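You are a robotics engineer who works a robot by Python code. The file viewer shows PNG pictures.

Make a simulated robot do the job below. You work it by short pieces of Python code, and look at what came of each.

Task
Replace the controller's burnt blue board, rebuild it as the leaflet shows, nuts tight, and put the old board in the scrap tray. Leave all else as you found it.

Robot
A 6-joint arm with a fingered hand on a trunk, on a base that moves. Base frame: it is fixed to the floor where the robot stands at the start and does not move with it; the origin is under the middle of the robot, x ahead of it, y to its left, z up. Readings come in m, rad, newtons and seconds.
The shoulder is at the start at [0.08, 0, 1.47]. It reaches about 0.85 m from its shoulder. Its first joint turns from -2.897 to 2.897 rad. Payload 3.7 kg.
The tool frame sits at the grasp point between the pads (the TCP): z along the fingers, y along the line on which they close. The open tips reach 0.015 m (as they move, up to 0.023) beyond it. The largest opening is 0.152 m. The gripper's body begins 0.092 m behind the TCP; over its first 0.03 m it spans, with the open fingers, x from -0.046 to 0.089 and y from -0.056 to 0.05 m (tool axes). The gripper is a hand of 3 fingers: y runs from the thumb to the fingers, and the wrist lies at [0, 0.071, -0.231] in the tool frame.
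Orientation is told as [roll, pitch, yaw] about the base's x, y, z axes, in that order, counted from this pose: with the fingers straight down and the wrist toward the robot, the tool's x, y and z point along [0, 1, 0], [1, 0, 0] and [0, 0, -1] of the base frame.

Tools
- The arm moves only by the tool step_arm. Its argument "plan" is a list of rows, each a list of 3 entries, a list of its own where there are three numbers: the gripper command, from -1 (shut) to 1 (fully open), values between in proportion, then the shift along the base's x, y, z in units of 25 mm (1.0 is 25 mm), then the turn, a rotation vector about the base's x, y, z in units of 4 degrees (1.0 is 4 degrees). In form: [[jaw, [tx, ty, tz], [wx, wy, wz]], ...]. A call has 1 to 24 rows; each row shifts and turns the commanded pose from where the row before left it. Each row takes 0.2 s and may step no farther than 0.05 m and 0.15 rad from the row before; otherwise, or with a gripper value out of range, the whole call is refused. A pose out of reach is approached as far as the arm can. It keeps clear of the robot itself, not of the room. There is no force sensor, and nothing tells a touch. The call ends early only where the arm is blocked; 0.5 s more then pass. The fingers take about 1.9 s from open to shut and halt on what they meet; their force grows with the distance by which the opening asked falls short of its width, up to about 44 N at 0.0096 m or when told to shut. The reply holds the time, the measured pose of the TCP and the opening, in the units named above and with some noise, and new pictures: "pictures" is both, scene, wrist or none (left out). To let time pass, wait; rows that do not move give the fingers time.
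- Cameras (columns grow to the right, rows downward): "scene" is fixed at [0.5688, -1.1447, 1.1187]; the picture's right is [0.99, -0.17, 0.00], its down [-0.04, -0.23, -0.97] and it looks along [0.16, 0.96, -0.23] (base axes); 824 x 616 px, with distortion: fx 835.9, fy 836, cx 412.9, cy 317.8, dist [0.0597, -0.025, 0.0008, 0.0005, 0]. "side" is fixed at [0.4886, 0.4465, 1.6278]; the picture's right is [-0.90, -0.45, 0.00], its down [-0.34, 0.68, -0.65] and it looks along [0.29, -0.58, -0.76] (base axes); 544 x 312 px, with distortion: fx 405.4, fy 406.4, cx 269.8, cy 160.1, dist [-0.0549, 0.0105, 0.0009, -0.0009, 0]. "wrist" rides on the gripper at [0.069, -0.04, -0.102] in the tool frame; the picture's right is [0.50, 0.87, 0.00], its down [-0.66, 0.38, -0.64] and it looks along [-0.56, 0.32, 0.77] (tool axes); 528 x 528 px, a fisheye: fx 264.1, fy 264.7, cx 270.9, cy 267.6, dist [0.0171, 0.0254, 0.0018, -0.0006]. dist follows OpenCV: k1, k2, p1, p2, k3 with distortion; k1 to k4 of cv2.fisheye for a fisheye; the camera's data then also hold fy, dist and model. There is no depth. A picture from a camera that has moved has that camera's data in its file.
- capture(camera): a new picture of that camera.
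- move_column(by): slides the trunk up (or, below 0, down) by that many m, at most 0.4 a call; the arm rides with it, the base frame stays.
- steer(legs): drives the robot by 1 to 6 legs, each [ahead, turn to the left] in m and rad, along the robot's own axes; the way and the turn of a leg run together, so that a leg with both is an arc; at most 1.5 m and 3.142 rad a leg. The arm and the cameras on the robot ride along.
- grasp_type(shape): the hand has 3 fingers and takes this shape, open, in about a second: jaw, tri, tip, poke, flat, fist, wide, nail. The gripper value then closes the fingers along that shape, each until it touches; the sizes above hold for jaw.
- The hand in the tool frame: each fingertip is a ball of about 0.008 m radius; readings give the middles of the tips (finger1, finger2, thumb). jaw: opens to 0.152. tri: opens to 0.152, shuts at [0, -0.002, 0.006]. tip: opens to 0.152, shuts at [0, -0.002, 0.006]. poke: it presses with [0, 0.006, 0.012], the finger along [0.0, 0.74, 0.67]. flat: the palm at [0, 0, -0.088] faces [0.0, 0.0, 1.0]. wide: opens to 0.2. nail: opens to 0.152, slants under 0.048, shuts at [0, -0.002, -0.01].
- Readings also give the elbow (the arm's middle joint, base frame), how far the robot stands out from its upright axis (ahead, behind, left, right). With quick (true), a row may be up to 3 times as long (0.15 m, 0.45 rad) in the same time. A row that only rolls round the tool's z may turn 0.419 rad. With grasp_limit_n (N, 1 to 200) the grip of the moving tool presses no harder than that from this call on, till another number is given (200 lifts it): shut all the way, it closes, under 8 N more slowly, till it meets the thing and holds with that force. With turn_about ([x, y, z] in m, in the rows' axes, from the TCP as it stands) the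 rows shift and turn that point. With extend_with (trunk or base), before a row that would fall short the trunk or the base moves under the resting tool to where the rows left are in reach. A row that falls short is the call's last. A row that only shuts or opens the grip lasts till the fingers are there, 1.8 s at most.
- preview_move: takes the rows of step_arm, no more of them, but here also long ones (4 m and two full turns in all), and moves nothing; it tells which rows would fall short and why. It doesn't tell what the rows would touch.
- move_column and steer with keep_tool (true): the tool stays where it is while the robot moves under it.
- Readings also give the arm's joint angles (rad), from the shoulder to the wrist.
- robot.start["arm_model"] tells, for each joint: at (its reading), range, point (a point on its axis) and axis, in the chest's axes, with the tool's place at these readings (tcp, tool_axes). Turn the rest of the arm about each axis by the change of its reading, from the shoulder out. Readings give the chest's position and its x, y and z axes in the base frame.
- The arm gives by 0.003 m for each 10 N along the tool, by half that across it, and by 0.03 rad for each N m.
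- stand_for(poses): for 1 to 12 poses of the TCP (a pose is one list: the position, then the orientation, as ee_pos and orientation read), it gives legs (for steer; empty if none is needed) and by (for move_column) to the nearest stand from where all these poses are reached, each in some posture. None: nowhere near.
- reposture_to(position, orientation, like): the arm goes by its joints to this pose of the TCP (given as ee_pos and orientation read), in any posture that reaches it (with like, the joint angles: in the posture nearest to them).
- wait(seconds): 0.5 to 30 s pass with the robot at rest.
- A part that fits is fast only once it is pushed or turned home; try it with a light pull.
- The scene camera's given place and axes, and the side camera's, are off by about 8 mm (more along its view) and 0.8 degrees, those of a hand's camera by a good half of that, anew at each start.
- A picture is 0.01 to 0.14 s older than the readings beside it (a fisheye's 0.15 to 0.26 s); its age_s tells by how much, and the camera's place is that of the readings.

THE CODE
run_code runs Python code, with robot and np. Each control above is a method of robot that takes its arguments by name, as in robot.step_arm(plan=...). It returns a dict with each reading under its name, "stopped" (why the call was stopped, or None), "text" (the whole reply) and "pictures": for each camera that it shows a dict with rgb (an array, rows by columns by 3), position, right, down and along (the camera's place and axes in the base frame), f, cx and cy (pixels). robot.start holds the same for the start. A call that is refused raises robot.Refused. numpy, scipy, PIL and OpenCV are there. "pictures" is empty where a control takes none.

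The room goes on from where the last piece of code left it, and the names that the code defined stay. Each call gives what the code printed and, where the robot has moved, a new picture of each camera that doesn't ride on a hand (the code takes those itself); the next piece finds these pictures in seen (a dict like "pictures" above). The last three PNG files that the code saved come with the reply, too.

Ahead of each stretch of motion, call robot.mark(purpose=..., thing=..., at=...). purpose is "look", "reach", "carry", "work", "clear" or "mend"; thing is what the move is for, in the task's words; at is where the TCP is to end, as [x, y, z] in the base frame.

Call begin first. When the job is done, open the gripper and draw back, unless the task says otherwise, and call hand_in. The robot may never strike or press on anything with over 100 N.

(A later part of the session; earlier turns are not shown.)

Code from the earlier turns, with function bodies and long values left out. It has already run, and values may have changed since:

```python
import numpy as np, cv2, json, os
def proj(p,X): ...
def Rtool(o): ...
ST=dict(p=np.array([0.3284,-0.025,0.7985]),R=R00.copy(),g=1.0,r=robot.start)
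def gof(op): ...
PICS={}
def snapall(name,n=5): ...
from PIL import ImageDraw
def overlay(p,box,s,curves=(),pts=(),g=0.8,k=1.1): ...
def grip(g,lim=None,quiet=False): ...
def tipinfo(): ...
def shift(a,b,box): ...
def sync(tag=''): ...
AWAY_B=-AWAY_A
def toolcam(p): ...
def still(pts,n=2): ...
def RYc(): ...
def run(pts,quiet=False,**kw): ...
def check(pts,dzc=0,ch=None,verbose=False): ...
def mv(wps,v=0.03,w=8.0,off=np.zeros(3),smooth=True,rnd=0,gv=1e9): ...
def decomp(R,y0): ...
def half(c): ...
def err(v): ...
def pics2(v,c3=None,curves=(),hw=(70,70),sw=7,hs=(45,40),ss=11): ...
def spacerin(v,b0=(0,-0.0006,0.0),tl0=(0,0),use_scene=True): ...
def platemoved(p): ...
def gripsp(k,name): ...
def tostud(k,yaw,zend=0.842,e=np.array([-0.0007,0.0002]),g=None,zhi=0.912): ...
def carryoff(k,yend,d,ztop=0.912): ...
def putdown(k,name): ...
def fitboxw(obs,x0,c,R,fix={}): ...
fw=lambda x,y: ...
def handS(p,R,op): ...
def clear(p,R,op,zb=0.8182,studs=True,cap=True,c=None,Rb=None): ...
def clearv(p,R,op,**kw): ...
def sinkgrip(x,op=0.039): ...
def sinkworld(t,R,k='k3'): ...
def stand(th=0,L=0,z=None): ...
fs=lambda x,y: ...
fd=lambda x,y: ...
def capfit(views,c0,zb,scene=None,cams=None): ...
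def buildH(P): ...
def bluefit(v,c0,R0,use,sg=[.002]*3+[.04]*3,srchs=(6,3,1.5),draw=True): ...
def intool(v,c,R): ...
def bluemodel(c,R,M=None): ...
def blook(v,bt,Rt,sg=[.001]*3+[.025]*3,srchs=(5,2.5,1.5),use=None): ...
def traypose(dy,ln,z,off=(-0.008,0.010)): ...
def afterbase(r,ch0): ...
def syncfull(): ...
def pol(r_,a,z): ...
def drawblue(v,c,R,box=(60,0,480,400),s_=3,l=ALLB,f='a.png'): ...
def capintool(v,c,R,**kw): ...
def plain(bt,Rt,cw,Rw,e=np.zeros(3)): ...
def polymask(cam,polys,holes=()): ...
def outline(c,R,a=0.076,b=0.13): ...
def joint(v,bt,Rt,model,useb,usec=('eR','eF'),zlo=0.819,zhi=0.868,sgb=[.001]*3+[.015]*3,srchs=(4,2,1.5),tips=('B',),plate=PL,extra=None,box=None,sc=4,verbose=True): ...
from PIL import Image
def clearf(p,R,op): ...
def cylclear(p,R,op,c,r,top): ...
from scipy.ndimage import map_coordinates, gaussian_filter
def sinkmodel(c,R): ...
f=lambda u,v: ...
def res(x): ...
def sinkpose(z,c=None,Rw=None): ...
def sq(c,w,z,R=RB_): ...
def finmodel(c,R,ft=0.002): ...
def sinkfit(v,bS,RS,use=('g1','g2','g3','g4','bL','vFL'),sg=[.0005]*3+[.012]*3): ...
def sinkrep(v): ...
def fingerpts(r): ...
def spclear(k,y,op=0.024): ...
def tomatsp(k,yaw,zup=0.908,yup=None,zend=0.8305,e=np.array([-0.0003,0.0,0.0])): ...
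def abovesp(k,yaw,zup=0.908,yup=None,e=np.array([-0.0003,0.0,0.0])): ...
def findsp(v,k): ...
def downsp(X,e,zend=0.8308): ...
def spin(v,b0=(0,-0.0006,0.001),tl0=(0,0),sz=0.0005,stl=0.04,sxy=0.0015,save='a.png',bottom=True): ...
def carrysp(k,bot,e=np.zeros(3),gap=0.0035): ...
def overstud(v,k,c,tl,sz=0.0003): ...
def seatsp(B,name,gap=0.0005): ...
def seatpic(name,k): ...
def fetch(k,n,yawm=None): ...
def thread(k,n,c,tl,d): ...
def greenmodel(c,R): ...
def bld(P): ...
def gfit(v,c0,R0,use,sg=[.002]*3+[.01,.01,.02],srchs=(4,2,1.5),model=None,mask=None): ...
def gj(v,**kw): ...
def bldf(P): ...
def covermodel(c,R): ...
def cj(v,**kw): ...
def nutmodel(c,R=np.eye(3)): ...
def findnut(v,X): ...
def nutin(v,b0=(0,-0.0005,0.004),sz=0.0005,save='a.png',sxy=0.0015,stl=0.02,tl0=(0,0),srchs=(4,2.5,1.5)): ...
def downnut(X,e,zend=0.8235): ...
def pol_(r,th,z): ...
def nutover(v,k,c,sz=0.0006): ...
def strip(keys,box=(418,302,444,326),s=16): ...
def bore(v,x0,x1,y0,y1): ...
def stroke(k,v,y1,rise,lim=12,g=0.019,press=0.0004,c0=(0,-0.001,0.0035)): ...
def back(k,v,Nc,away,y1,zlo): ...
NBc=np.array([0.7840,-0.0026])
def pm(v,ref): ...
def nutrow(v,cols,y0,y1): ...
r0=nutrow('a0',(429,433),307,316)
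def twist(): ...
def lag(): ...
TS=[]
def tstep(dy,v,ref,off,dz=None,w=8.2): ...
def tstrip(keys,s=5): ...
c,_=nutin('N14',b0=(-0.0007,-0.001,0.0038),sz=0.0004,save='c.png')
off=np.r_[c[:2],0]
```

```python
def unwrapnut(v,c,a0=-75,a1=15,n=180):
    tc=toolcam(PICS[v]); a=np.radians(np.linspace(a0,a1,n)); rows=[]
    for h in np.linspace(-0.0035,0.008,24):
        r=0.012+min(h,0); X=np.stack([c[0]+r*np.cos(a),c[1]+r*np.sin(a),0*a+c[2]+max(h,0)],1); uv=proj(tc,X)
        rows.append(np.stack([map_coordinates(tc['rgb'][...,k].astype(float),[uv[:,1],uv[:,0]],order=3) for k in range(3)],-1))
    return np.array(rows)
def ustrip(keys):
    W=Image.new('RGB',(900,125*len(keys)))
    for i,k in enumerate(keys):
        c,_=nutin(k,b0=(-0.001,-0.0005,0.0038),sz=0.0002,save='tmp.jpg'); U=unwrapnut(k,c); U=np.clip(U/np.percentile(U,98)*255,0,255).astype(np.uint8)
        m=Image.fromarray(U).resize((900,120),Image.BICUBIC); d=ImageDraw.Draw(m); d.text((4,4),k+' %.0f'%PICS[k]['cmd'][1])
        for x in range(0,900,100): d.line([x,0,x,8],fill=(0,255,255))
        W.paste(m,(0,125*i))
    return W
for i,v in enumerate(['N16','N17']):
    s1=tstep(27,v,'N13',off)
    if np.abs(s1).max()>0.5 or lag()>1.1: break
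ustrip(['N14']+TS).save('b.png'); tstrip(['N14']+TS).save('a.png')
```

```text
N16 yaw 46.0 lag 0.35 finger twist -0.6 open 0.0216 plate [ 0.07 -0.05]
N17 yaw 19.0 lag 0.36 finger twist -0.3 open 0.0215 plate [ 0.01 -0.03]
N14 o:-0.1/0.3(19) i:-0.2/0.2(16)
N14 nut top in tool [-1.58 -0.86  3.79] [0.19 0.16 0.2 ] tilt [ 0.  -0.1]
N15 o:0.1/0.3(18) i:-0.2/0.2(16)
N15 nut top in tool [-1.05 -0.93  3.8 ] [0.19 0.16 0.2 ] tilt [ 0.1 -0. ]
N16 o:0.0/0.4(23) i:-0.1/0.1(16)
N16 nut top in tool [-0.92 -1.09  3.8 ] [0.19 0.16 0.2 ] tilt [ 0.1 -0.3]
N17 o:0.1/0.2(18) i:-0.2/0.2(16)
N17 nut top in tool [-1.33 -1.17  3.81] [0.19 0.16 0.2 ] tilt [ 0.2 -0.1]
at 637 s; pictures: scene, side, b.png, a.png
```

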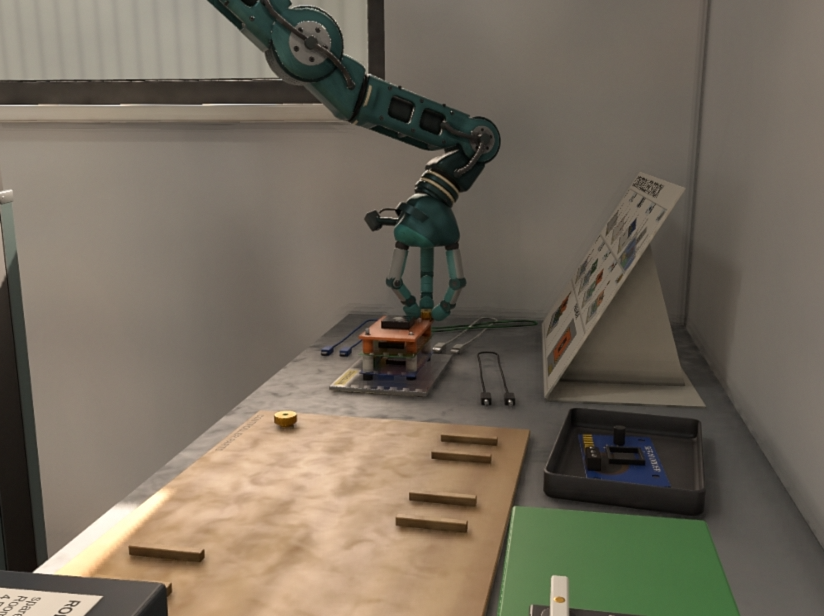

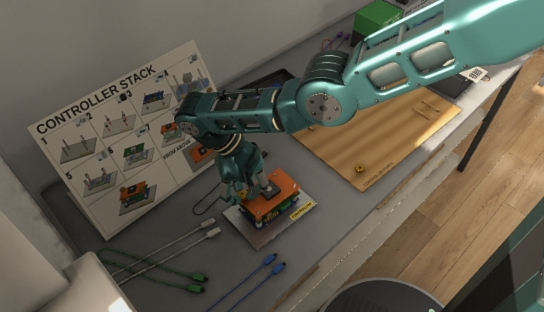

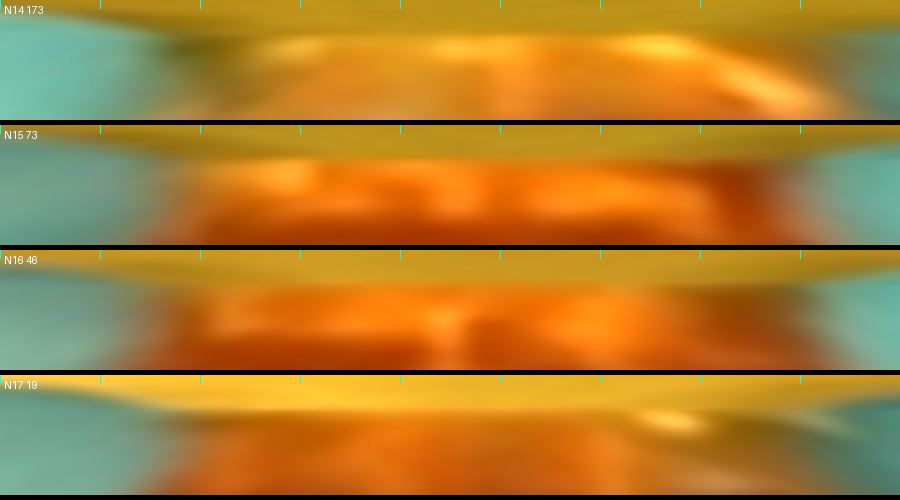

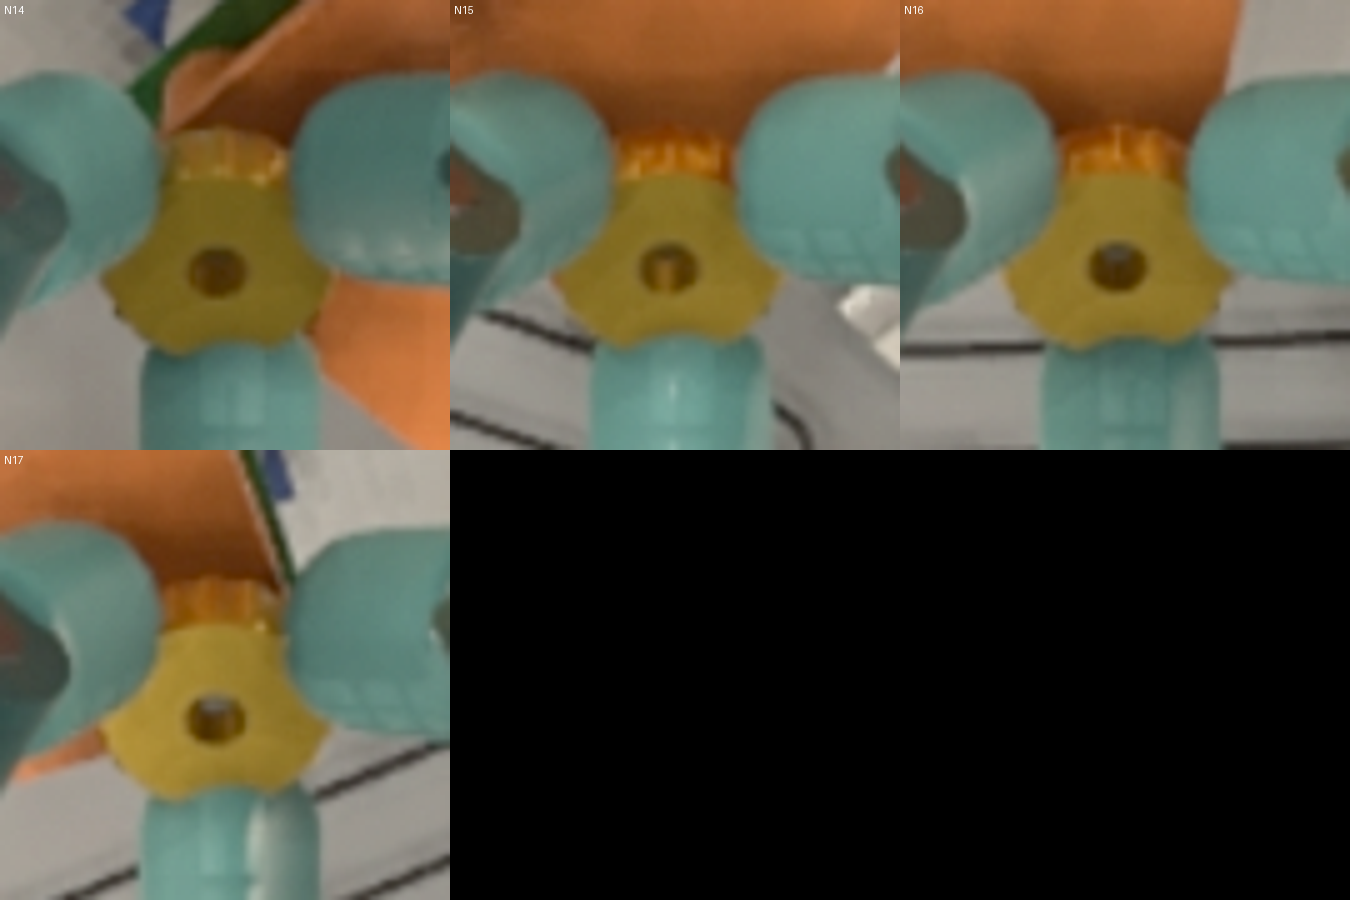

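```python
for i,v in enumerate(['N18','N19','N20']):
    s1=tstep(27,v,'N13',off)
    if np.abs(s1).max()>0.5 or lag()>1.0 or abs(twist())>3: break
ustrip(TS[-4:]).save('b.png'); tstrip(TS[-3:]).save('a.png')
```

```text
N18 yaw -8.0 lag 0.26 finger twist 0.1 open 0.0209 plate [ 0.01 -0.01]
N19 yaw -35.0 lag 0.39 finger twist 0.1 open 0.0212 plate [ 0.18 -0.07]
N20 yaw -62.0 lag 0.35 finger twist -0.2 open 0.022 plate [ 0.11 -0.01]
N17 o:0.1/0.2(18) i:-0.2/0.2(16)
N17 nut top in tool [-1.33 -1.17  3.81] [0.19 0.16 0.2 ] tilt [ 0.2 -0.1]
N18 o:0.1/0.3(18) i:-0.1/0.1(16)
N18 nut top in tool [-0.99 -1.22  3.8 ] [0.19 0.16 0.2 ] tilt [ 0.1 -0. ]
N19 o:0.1/0.2(22) i:-0.1/0.1(16)
N19 nut top in tool [-1.4  -0.95  3.81] [0.18 0.15 0.2 ] tilt [0.1 0. ]
N20 o:-0.0/0.1(19) i:-0.2/0.2(16)
N20 nut top in tool [-0.77 -0.71  3.8 ] [0.19 0.15 0.2 ] tilt [-0.  -0.1]
at 643 s; pictures: scene, side, b.png, a.png
```

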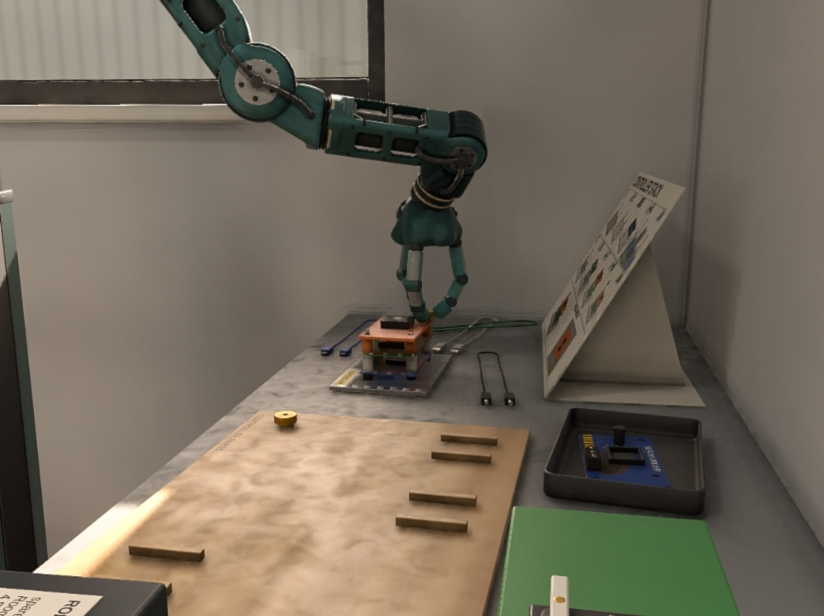

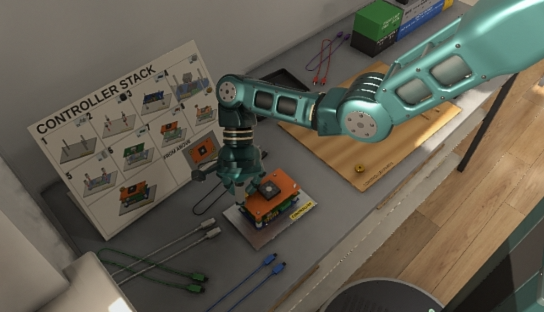

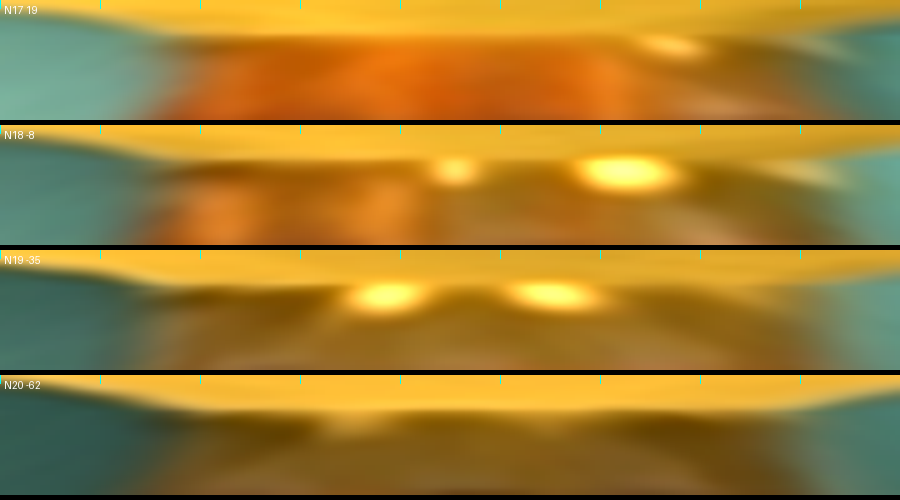

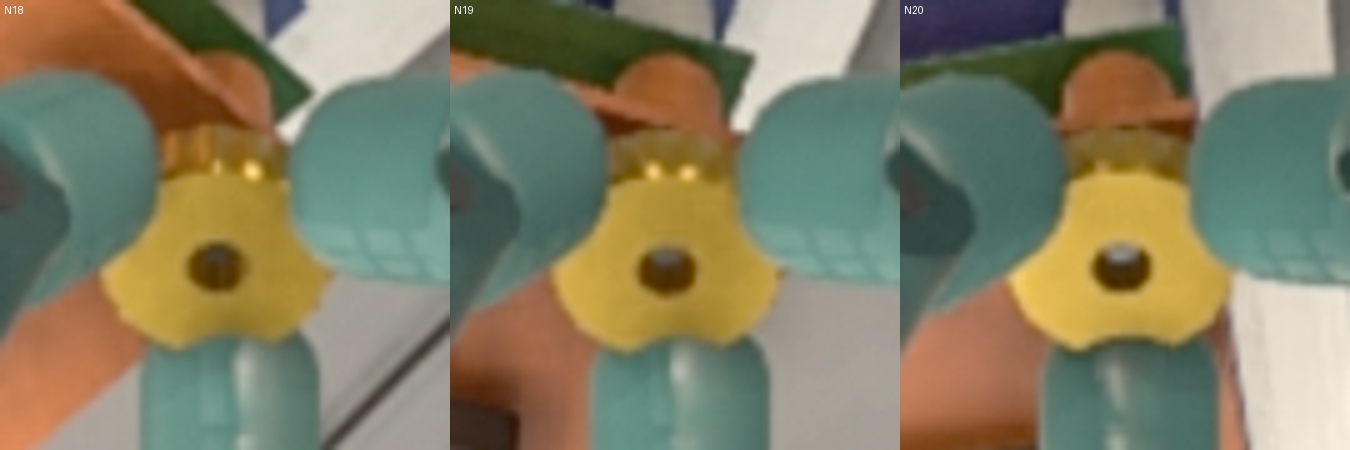

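```python
def polar(v,c=None,a0=-180,a1=180,r0=0.0105,r1=0.0145,dz=0.0008):
    tc=toolcam(PICS[v])
    if c is None:
        import io,contextlib
        with contextlib.redirect_stdout(io.StringIO()): c,_=nutin(v,b0=(-0.001,-0.0005,0.0038),sz=0.0002,save='tmp.jpg')
    a=np.radians(np.arange(a0,a1,1/3)); rows=[]
    for r in np.linspace(r0,r1,40):
        X=np.stack([c[0]+r*np.cos(a),c[1]+r*np.sin(a),0*a+c[2]+dz],1); uv=proj(tc,X)
        rows.append(np.stack([map_coordinates(tc['rgb'][...,k].astype(float),[uv[:,1],uv[:,0]],order=3) for k in range(3)],-1))
    return np.array(rows)
def pstrip(keys,a0=40,a1=260):
    W=Image.new('RGB',((a1-a0)*6,104*len(keys)))
    for i,k in enumerate(keys):
        U=polar(k,a0=a0,a1=a1); U=np.clip(U/np.percentile(U,99)*255,0,255).astype(np.uint8)
        m=Image.fromarray(U).resize(((a1-a0)*6,100),Image.BICUBIC); d=ImageDraw.Draw(m); d.text((4,4),k+' %.0f'%PICS[k]['cmd'][1])
        for x in range(0,(a1-a0)*6,60): d.line([x,0,x,8],fill=(0,255,255))
        W.paste(m,(0,104*i))
    return W
pstrip(['N14']+TS).save('a.png')
strip(['a0','N13','N17','N18','N19','N20']).save('b.png')
```

```text
at 643 s; pictures: a.png, b.png
```

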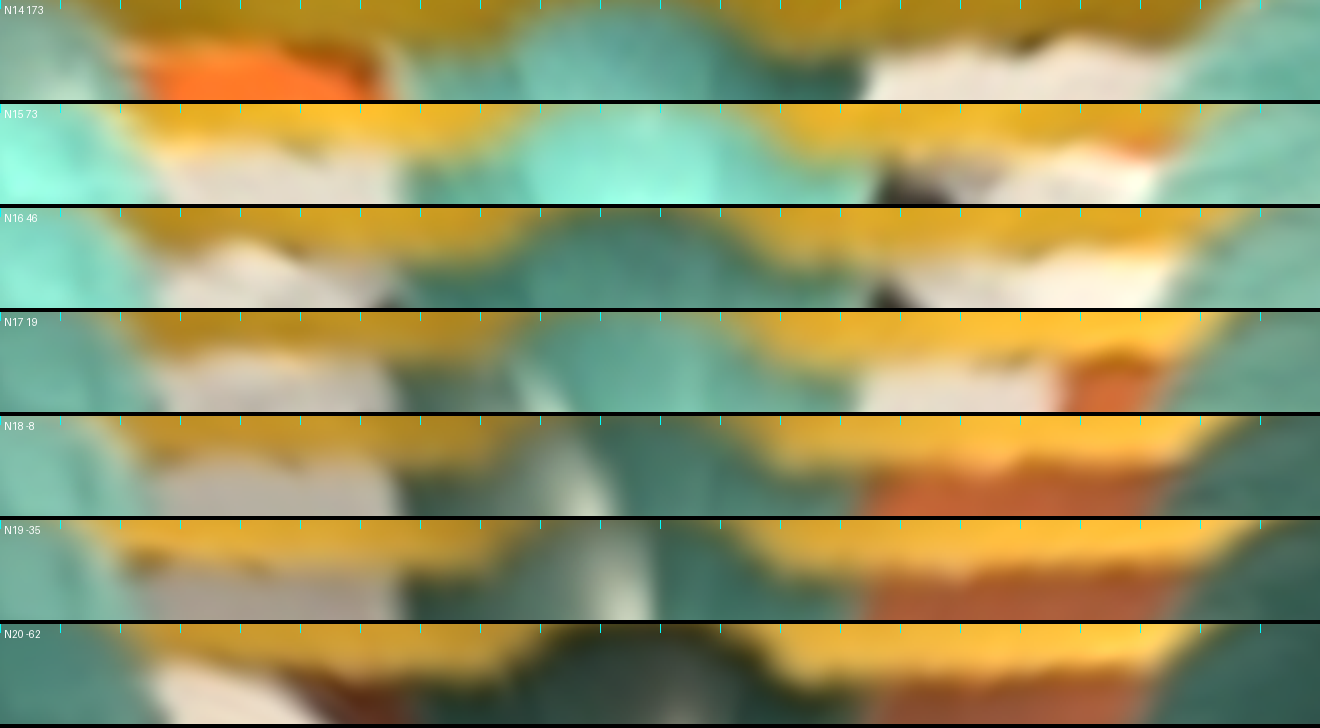

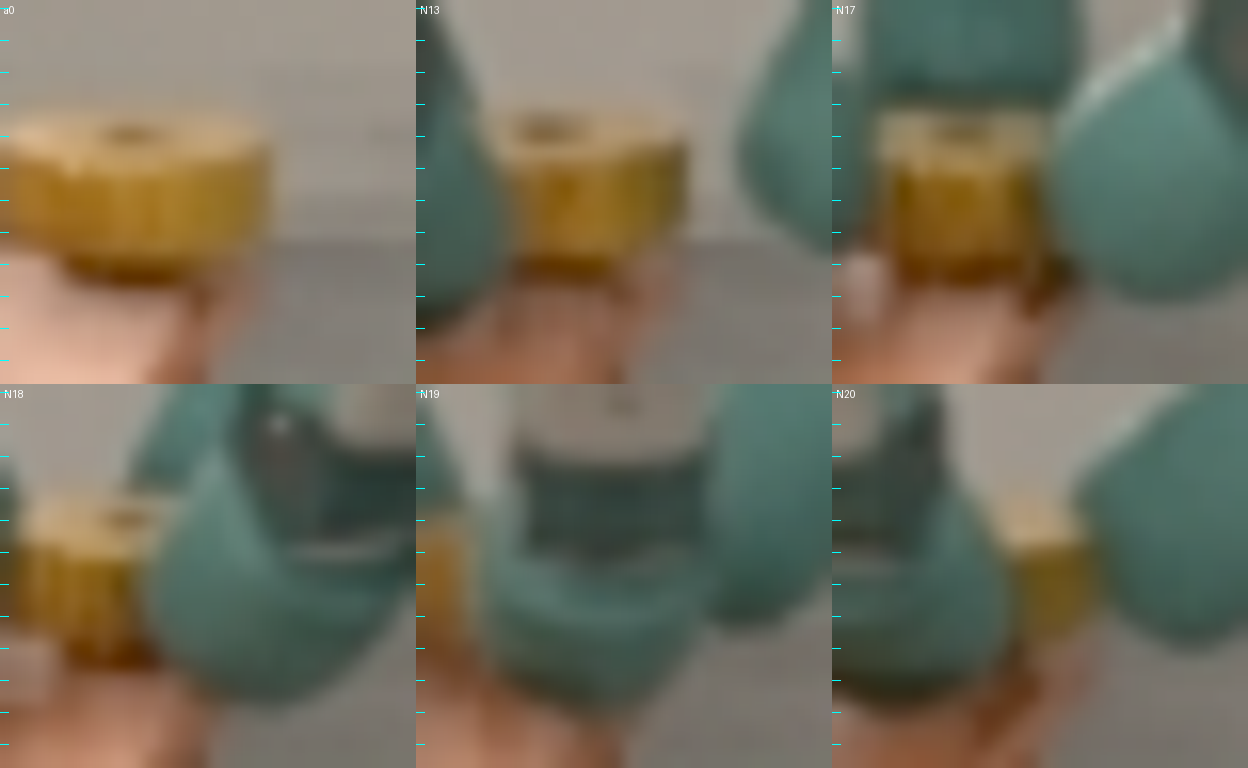

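```python
pstrip(['N14','N15','N16','N17','N18','N19','N20']).save('a.png')
tstrip(['N17','N18','N19','N20'],s=6).save('b.png')
strip(['a0','N13','N20']).save('c.png')
print(ST['r']['opening'], ST['r']['fingertips'])
```

```text
0.022 [[0.0145, 0.0081, 0.0048], [-0.0151, 0.0088, 0.0057], [0.0001, -0.0166, 0.0046]]
at 643 s; pictures: a.png, b.png, c.png
```

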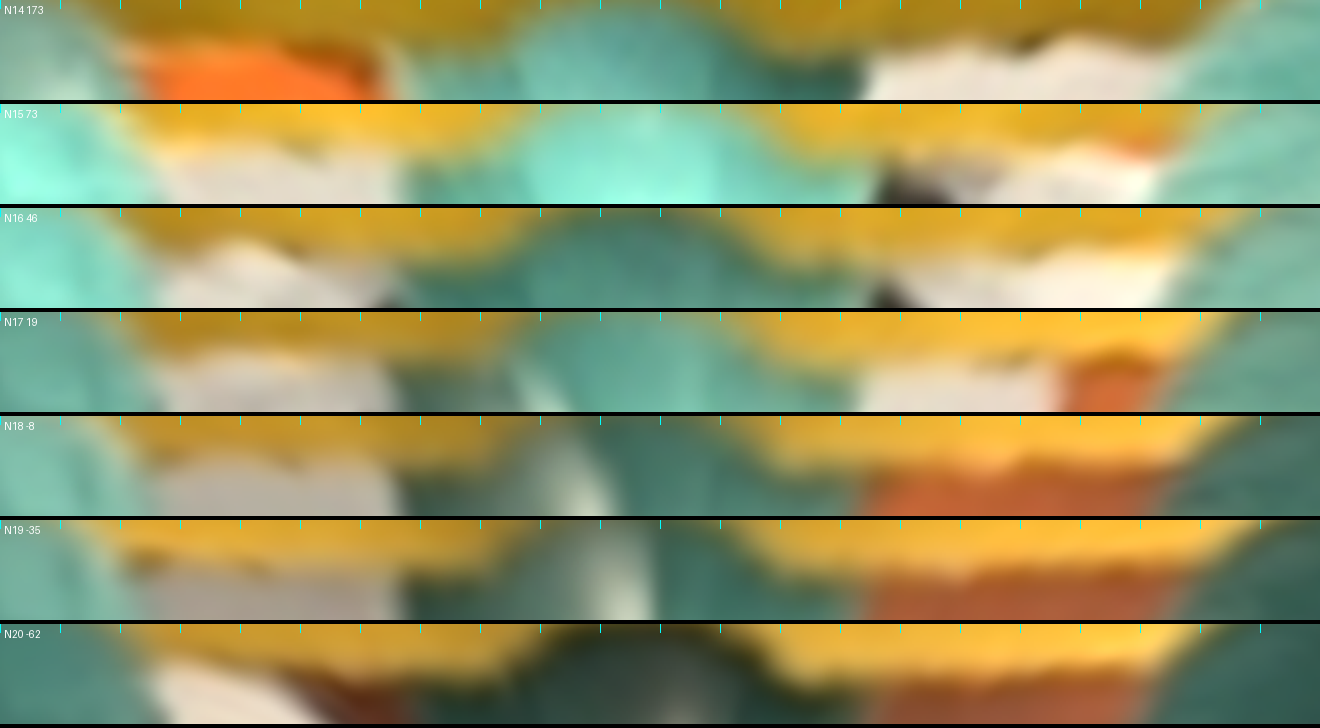

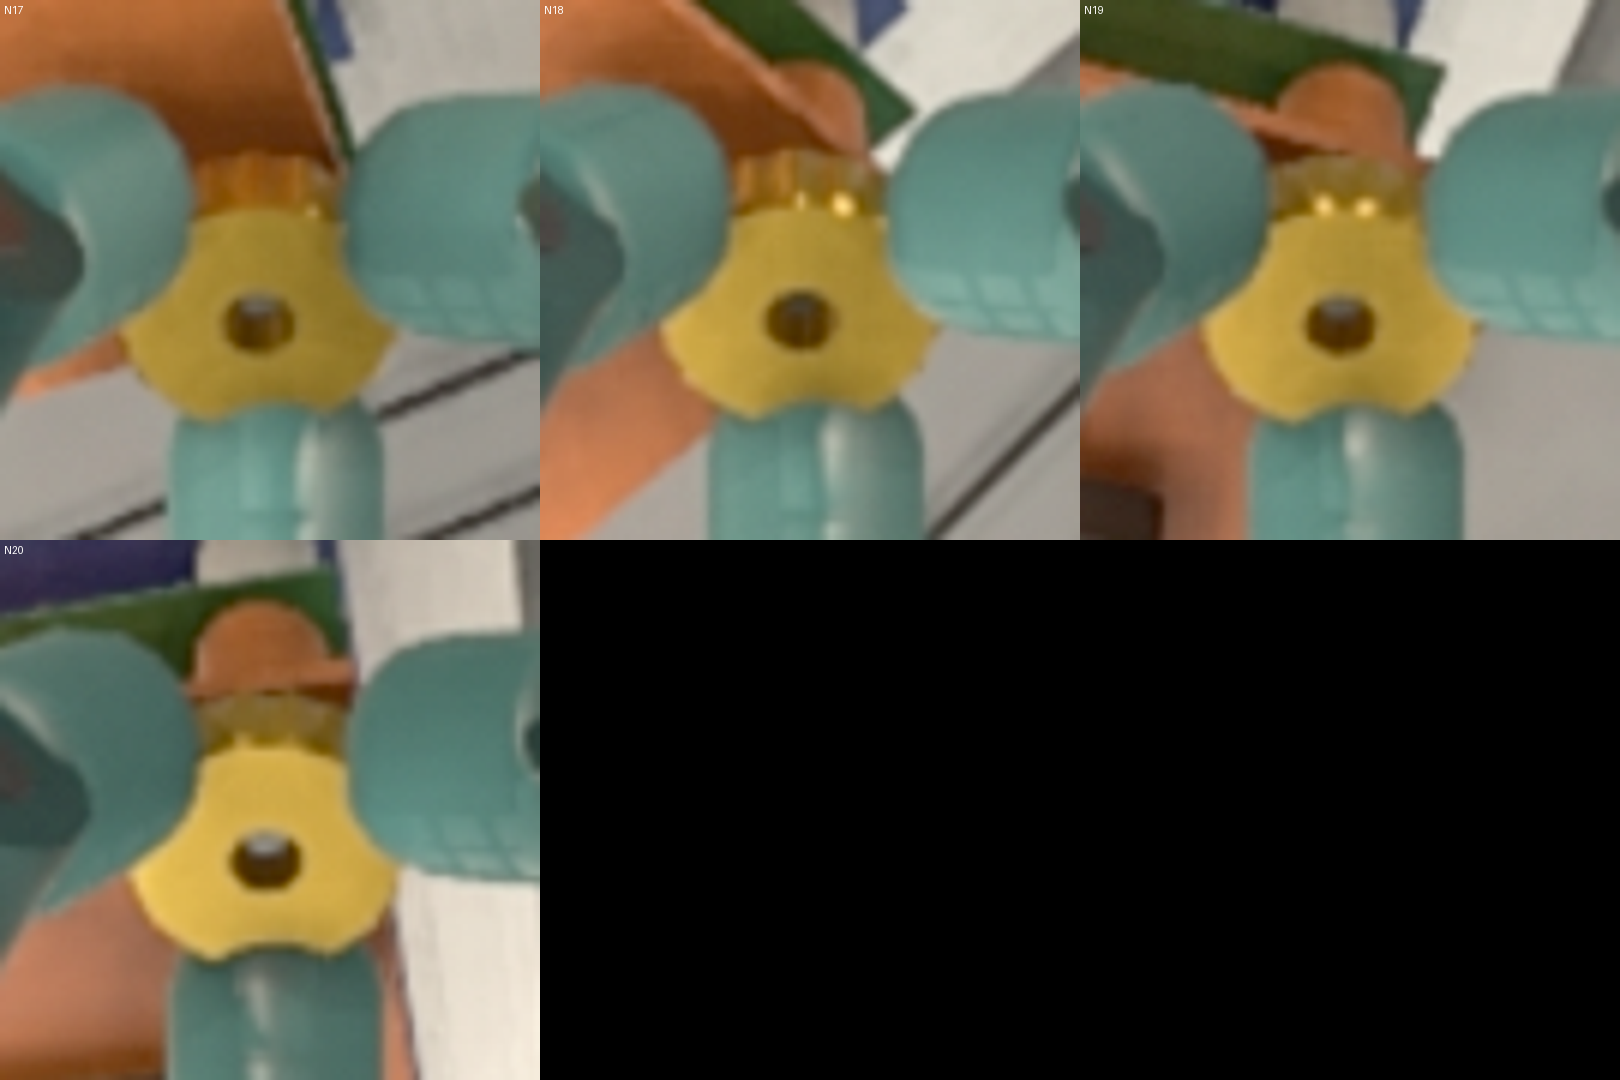

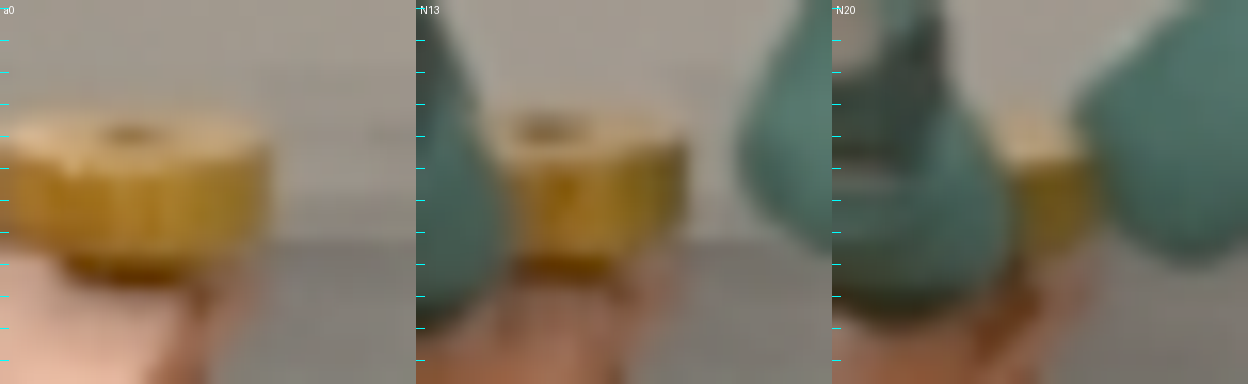

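```python
robot.mark(purpose='work',thing='nut',at=[float(x) for x in ST['p']])
grip(gof(0.017),22); sync('grip'); snapall('N21',4); tipinfo()
s=tstep(7,'N22','N13',off)
if np.abs(s).max()<0.45: s=tstep(7,'N23','N13',off)
pstrip([k for k in ['N20','N21','N22','N23'] if k in PICS]).save('a.png')
ustrip([k for k in ['N20','N21','N22','N23'] if k in PICS]).save('b.png')
```

```text
t 643.4 cmd [ 0.7856 -0.0006  0.8848] -62.0 | d(mm) [ 0.4 -1.6  1.3] ori [  0.5   0.4 -61.7] open 0.0225 stop None chest z 1.4745
sync grip [-0.4 -0.5  0.6]
tips [[13.0, 8.2, 3.6], [-14.2, 9.1, 4.7], [0.1, -16.6, 4.6]] centre [-0.9 -0.3] r 16.3
N22 yaw -69.0 lag 0.65 finger twist 0.0 open 0.0224 plate [ 0.18 -0.09]
N23 yaw -76.0 lag 0.54 finger twist 0.0 open 0.0224 plate [ 0.16 -0.07]
N20 o:-0.0/0.1(19) i:-0.2/0.2(16)
N20 nut top in tool [-0.77 -0.71  3.8 ] [0.19 0.15 0.2 ] tilt [-0.  -0.1]
N21 o:-0.0/0.1(18) i:-0.1/0.1(16)
N21 nut top in tool [-0.96 -0.5   3.8 ] [0.19 0.15 0.2 ] tilt [-0.2 -0. ]
N22 o:0.0/0.1(17) i:-0.1/0.1(16)
N22 nut top in tool [-0.65 -0.64  3.81] [0.19 0.16 0.2 ] tilt [0.1 0.1]
N23 o:0.0/0.1(18) i:-0.1/0.1(16)
N23 nut top in tool [-0.68 -0.68  3.81] [0.18 0.16 0.2 ] tilt [-0.   0.1]
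at 646 s; pictures: scene, side, a.png, b.png
```

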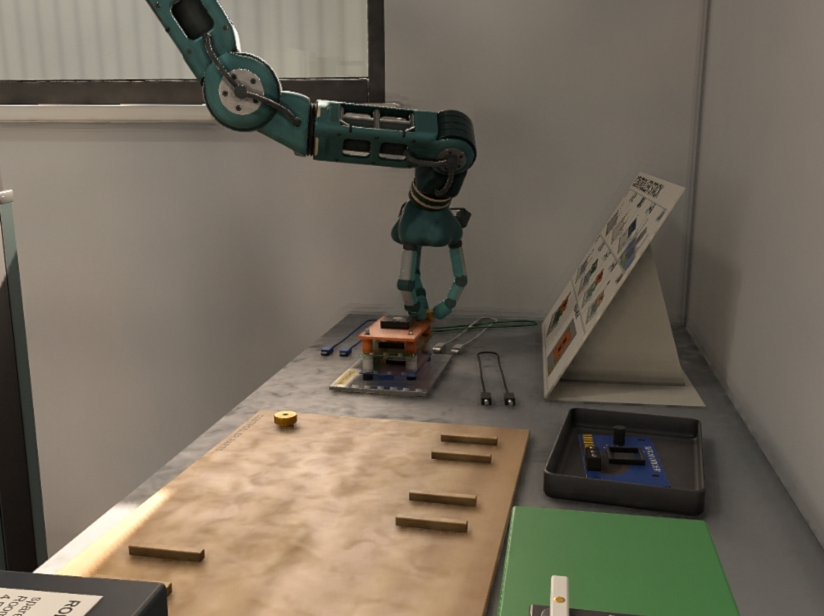

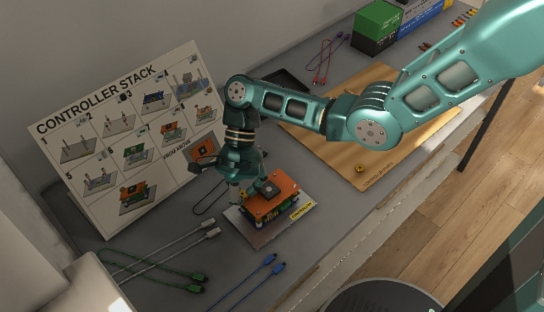

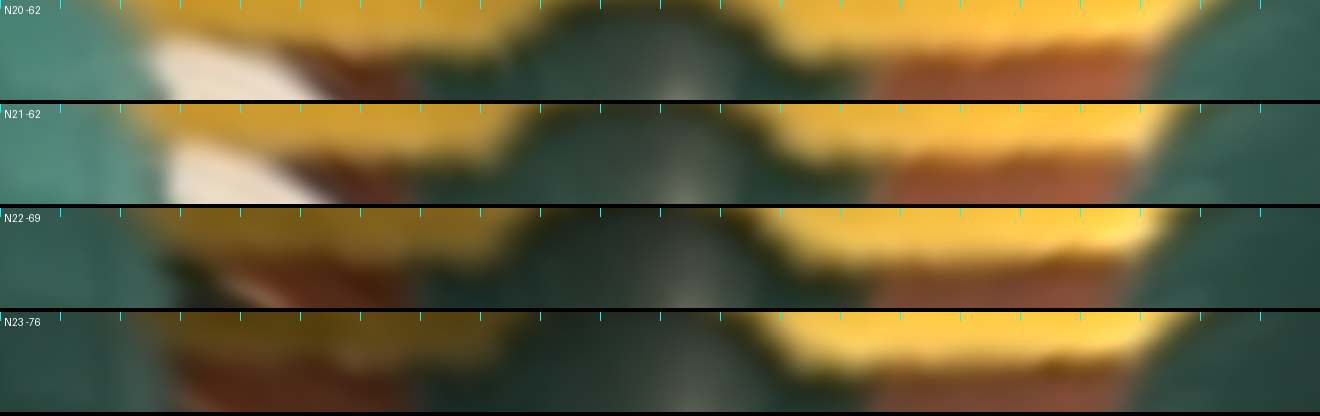

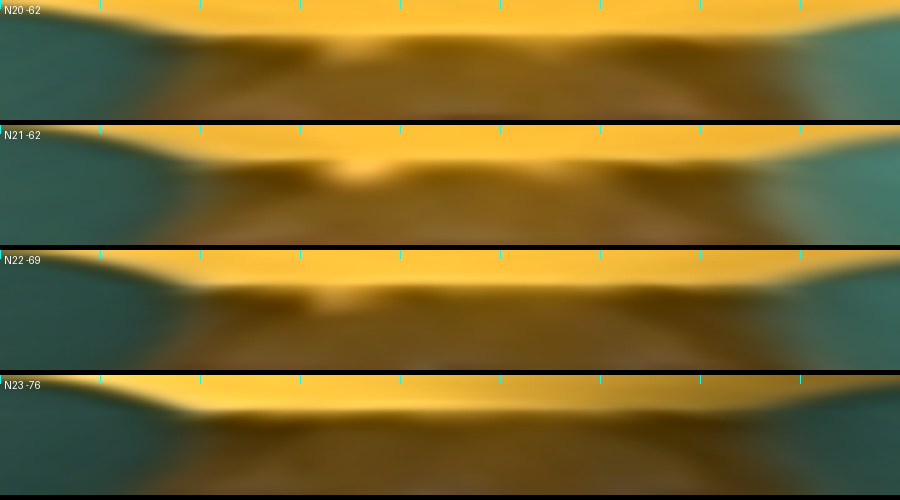

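```python
import io,contextlib
CN={}
def cnut(v):
    if v not in CN:
        with contextlib.redirect_stdout(io.StringIO()): CN[v]=nutin(v,b0=(-0.001,-0.0005,0.0038),sz=0.0002,save='tmp.jpg')[0]
    return CN[v]
def edgeprof(v,a0,a1):
    U=polar(v,cnut(v),a0,a1,r0=0.0105,r1=0.0142); U=(np.clip(U,0,255)/255)**2.2
    from scipy.ndimage import gaussian_filter1d as gf
    fg=gf(U[:5].mean(0),6,axis=0); bg=gf(U[-5:].mean(0),6,axis=0); d=fg-bg
    al=((U-bg)*d).sum(-1)/(d*d).sum(-1)
    return np.arange(a0,a1,1/3),10.5+al.mean(0)*3.7
try:
    import matplotlib; HAVE_MPL=True
except Exception: HAVE_MPL=False
def plotprof(keys):
    W=Image.new('RGB',(1300,100*len(keys)),(255,255,255)); d=ImageDraw.Draw(W)
    for i,k in enumerate(keys):
        d.text((2,100*i+2),k+' %.0f'%PICS[k]['cmd'][1],fill=(0,0,0))
        for j,(a0,a1) in enumerate([(66,108),(186,230)]):
            a,r=edgeprof(k,a0,a1); r=r-np.polyval(np.polyfit(a,r,1),a)
            x=80+j*620+(a-a0)*13; y=100*i+50-np.clip(r,-.35,.35)*130; d.line(list(zip(x,y)),fill=(200,0,0),width=2)
            for t in range(int(np.ceil(a0/5))*5,a1,5): xx=80+j*620+(t-a0)*13; d.line([xx,100*i,xx,100*i+100],fill=(200,200,200)); d.text((xx+1,100*i+88),str(t),fill=(0,0,200))
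    return W
plotprof(['N14','N15','N16','N17','N18','N19','N20','N21','N22','N23']).save('a.png')
```

```text
at 646 s; pictures: a.png
```

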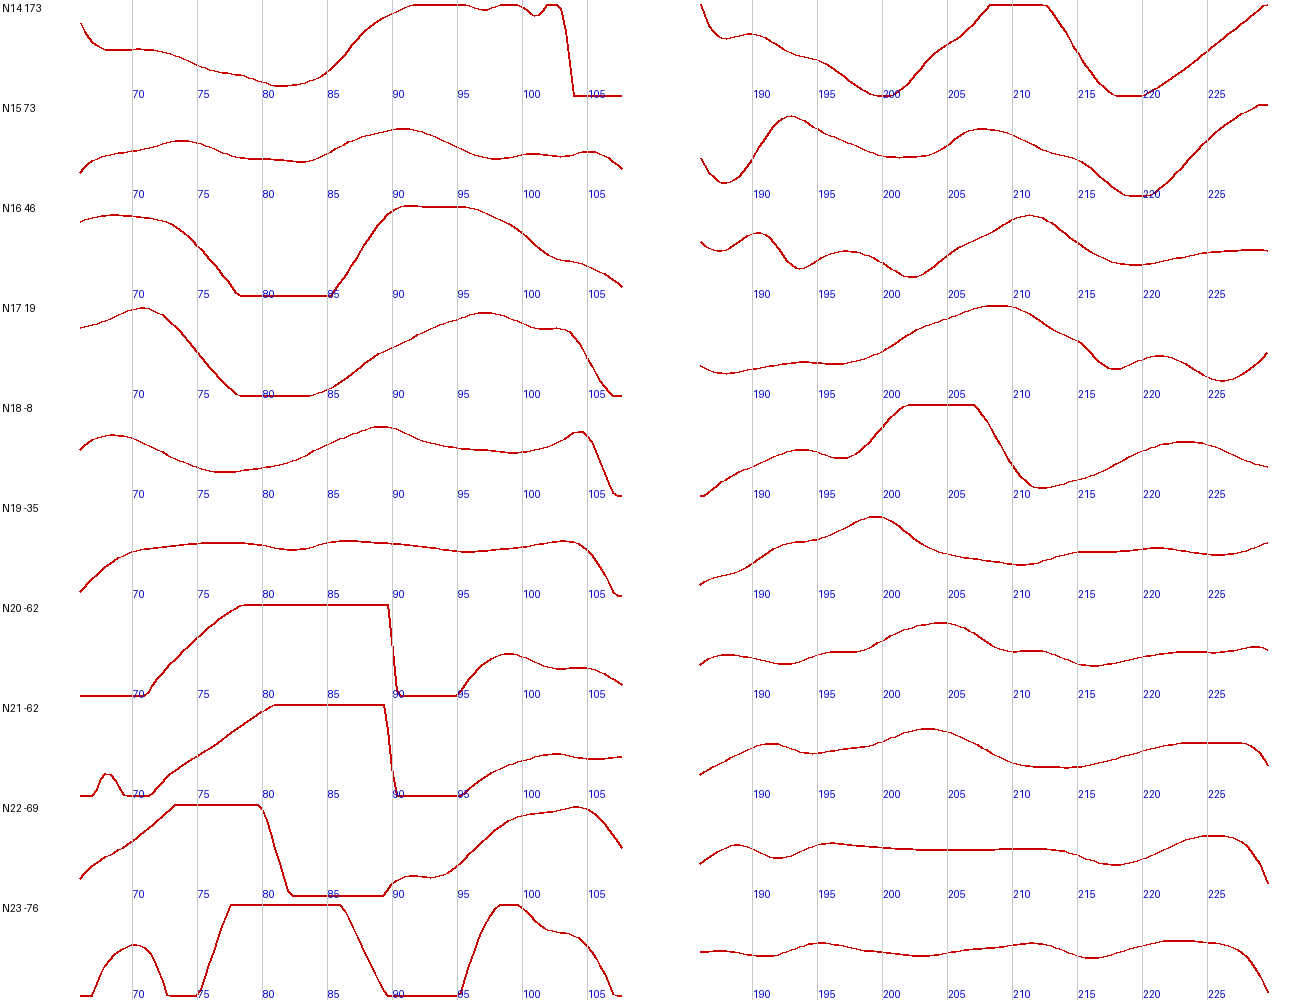

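```python
def tstrip2(keys,s=10,gain=True,cols=3):
    W=Image.new('RGB',(56*s*min(len(keys),cols),56*s*((len(keys)+cols-1)//cols)))
    for i,k in enumerate(keys):
        tc=toolcam(PICS[k]); u=proj(tc,cnut(k))[0]
        M=np.array([[1/s,0,u[0]-28],[0,1/s,u[1]-34]]); im=cv2.warpAffine(tc['rgb'].astype(np.float32),M,(56*s,56*s),flags=cv2.INTER_LANCZOS4|cv2.WARP_INVERSE_MAP)
        im=np.clip(im,0,255); bl=cv2.GaussianBlur(im,(0,0),s*1.5); im=np.clip(im+1.2*(im-bl),0,255); im=(im/np.percentile(im,99.5)).clip(0,1)**0.75*255
        m=Image.fromarray(im.astype(np.uint8)); ImageDraw.Draw(m).text((4,4),k+' %.0f'%PICS[k]['cmd'][1]); W.paste(m,(m.width*(i%cols),m.height*(i//cols)))
    return W
tstrip2(['N15','N16','N17','N18','N19','N20','N21','N22','N23'],s=9).save('a.png')
strip(['N15','N16','N17','N18','N19','N20','N21','N22','N23'],box=(412,302,440,326),s=16).save('b.png')
```

```text
at 646 s; pictures: a.png, b.png
```

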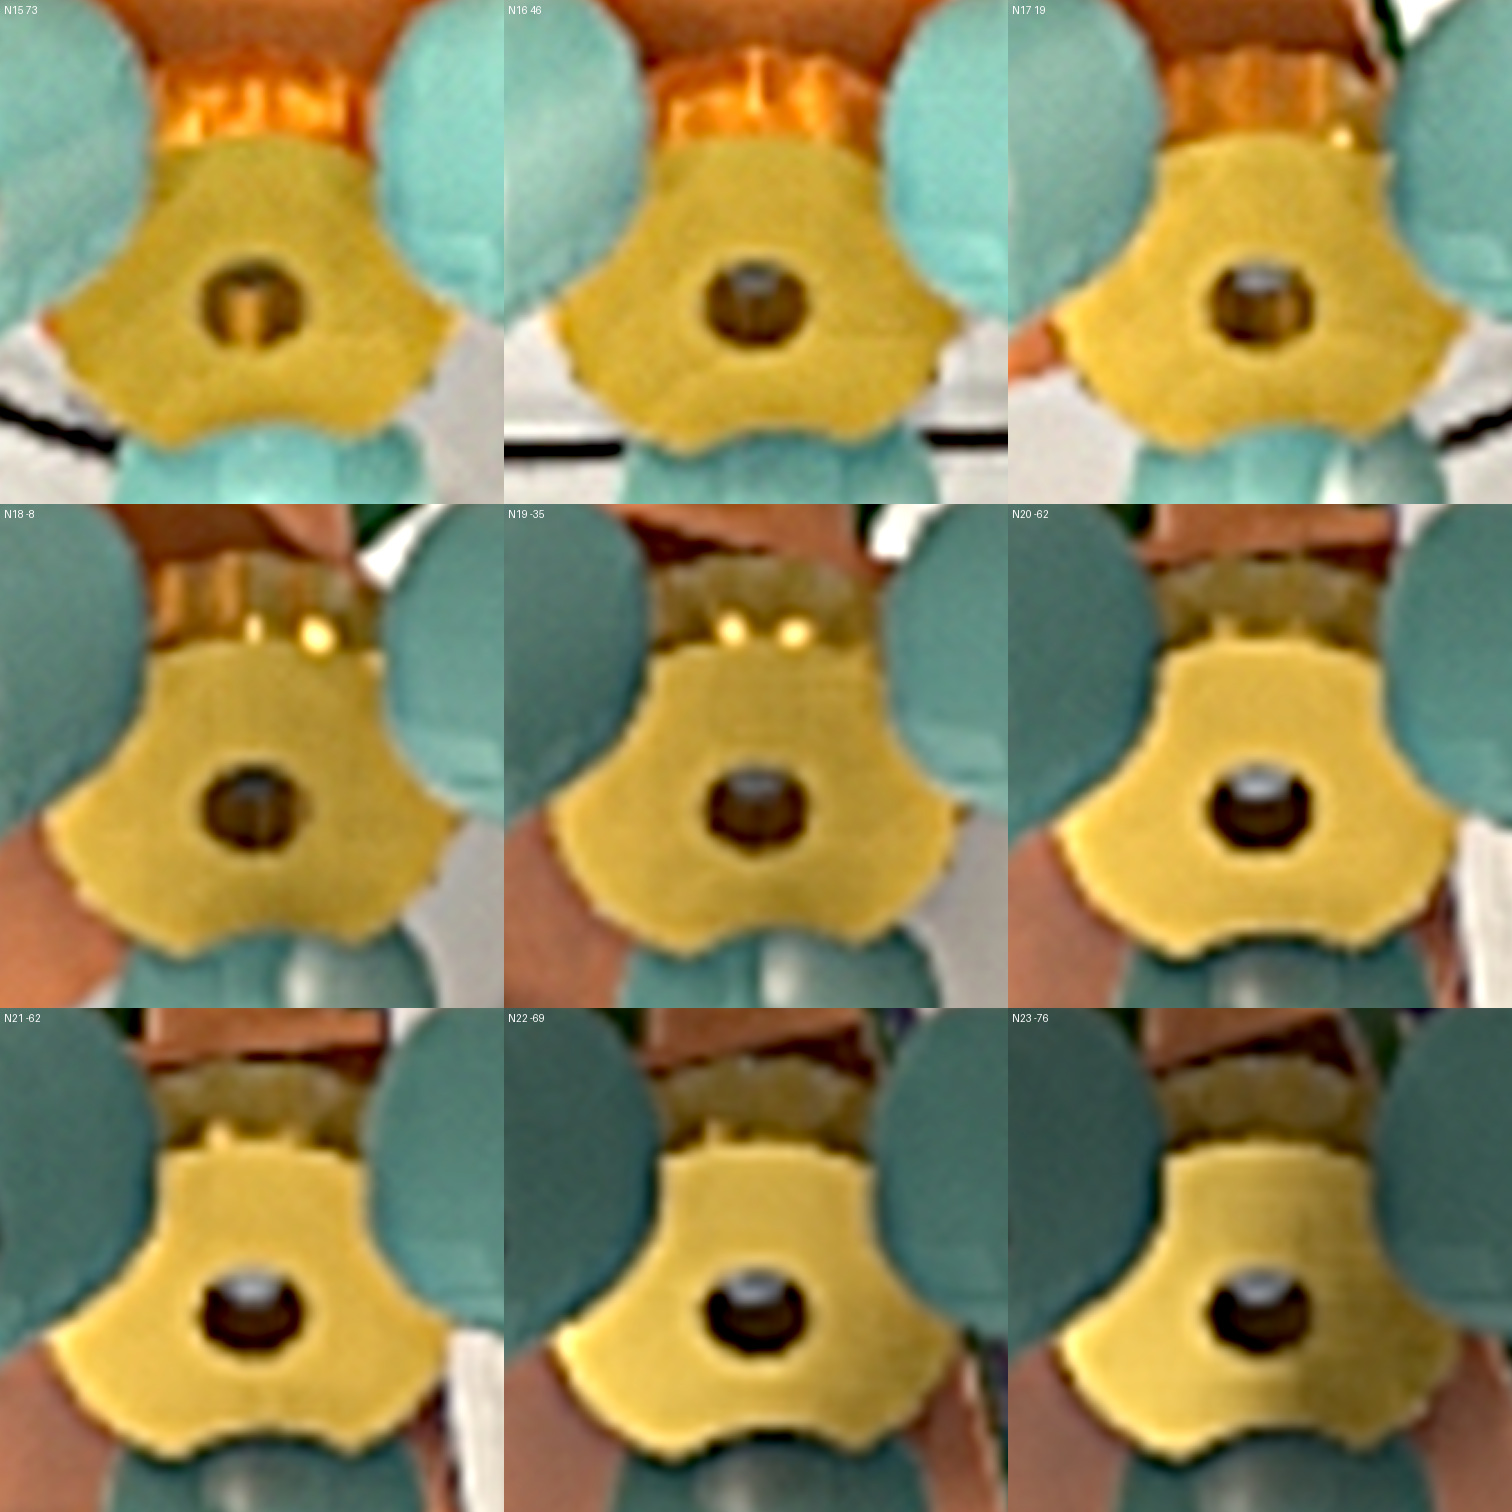

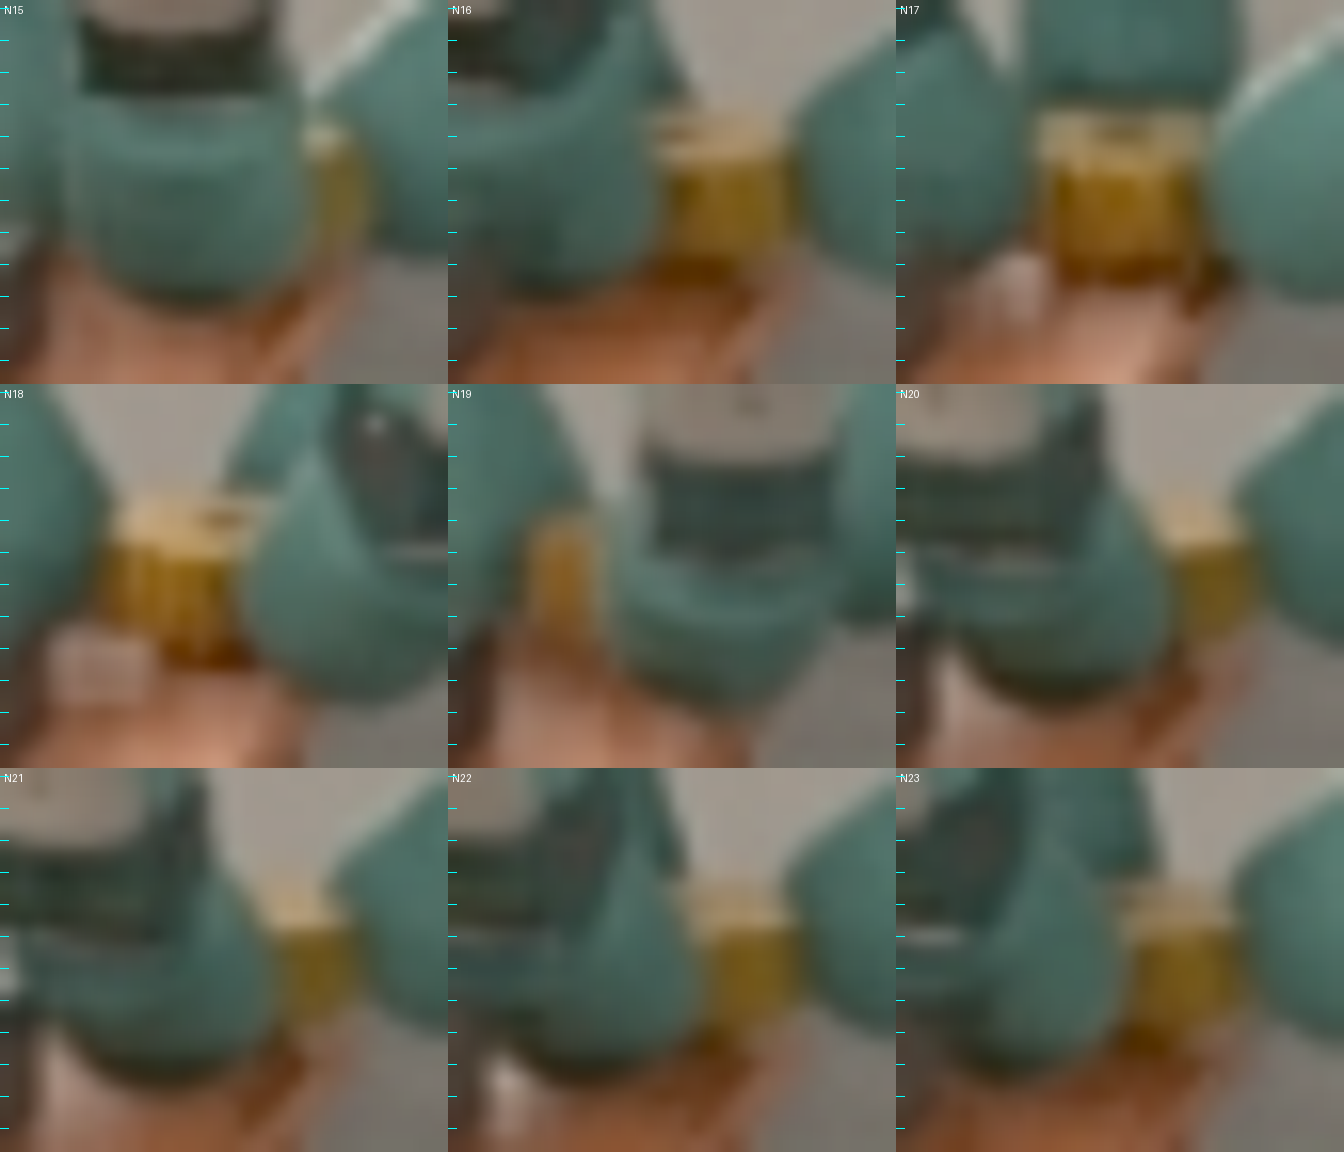

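```python
s=tstep(18,'N24','N13',off)
if np.abs(s).max()<0.45: s=tstep(8,'N25','N13',off)
if np.abs(s).max()<0.45: s=tstep(8,'N26','N13',off)
ks=[k for k in ['N22','N23','N24','N25','N26'] if k in PICS]
tstrip2(ks,s=9).save('a.png')
strip(['N16','N17','N18']+ks[2:],box=(412,302,440,326),s=16).save('b.png')
```

```text
N24 yaw -94.0 lag 0.61 finger twist 0.0 open 0.0224 plate [ 0.14 -0.09]
N25 yaw -102.0 lag 0.47 finger twist 0.0 open 0.0224 plate [ 0.15 -0.08]
N26 yaw -110.0 lag 0.56 finger twist 0.0 open 0.022 plate [ 0.14 -0.07]
at 649 s; pictures: scene, side, a.png, b.png
```

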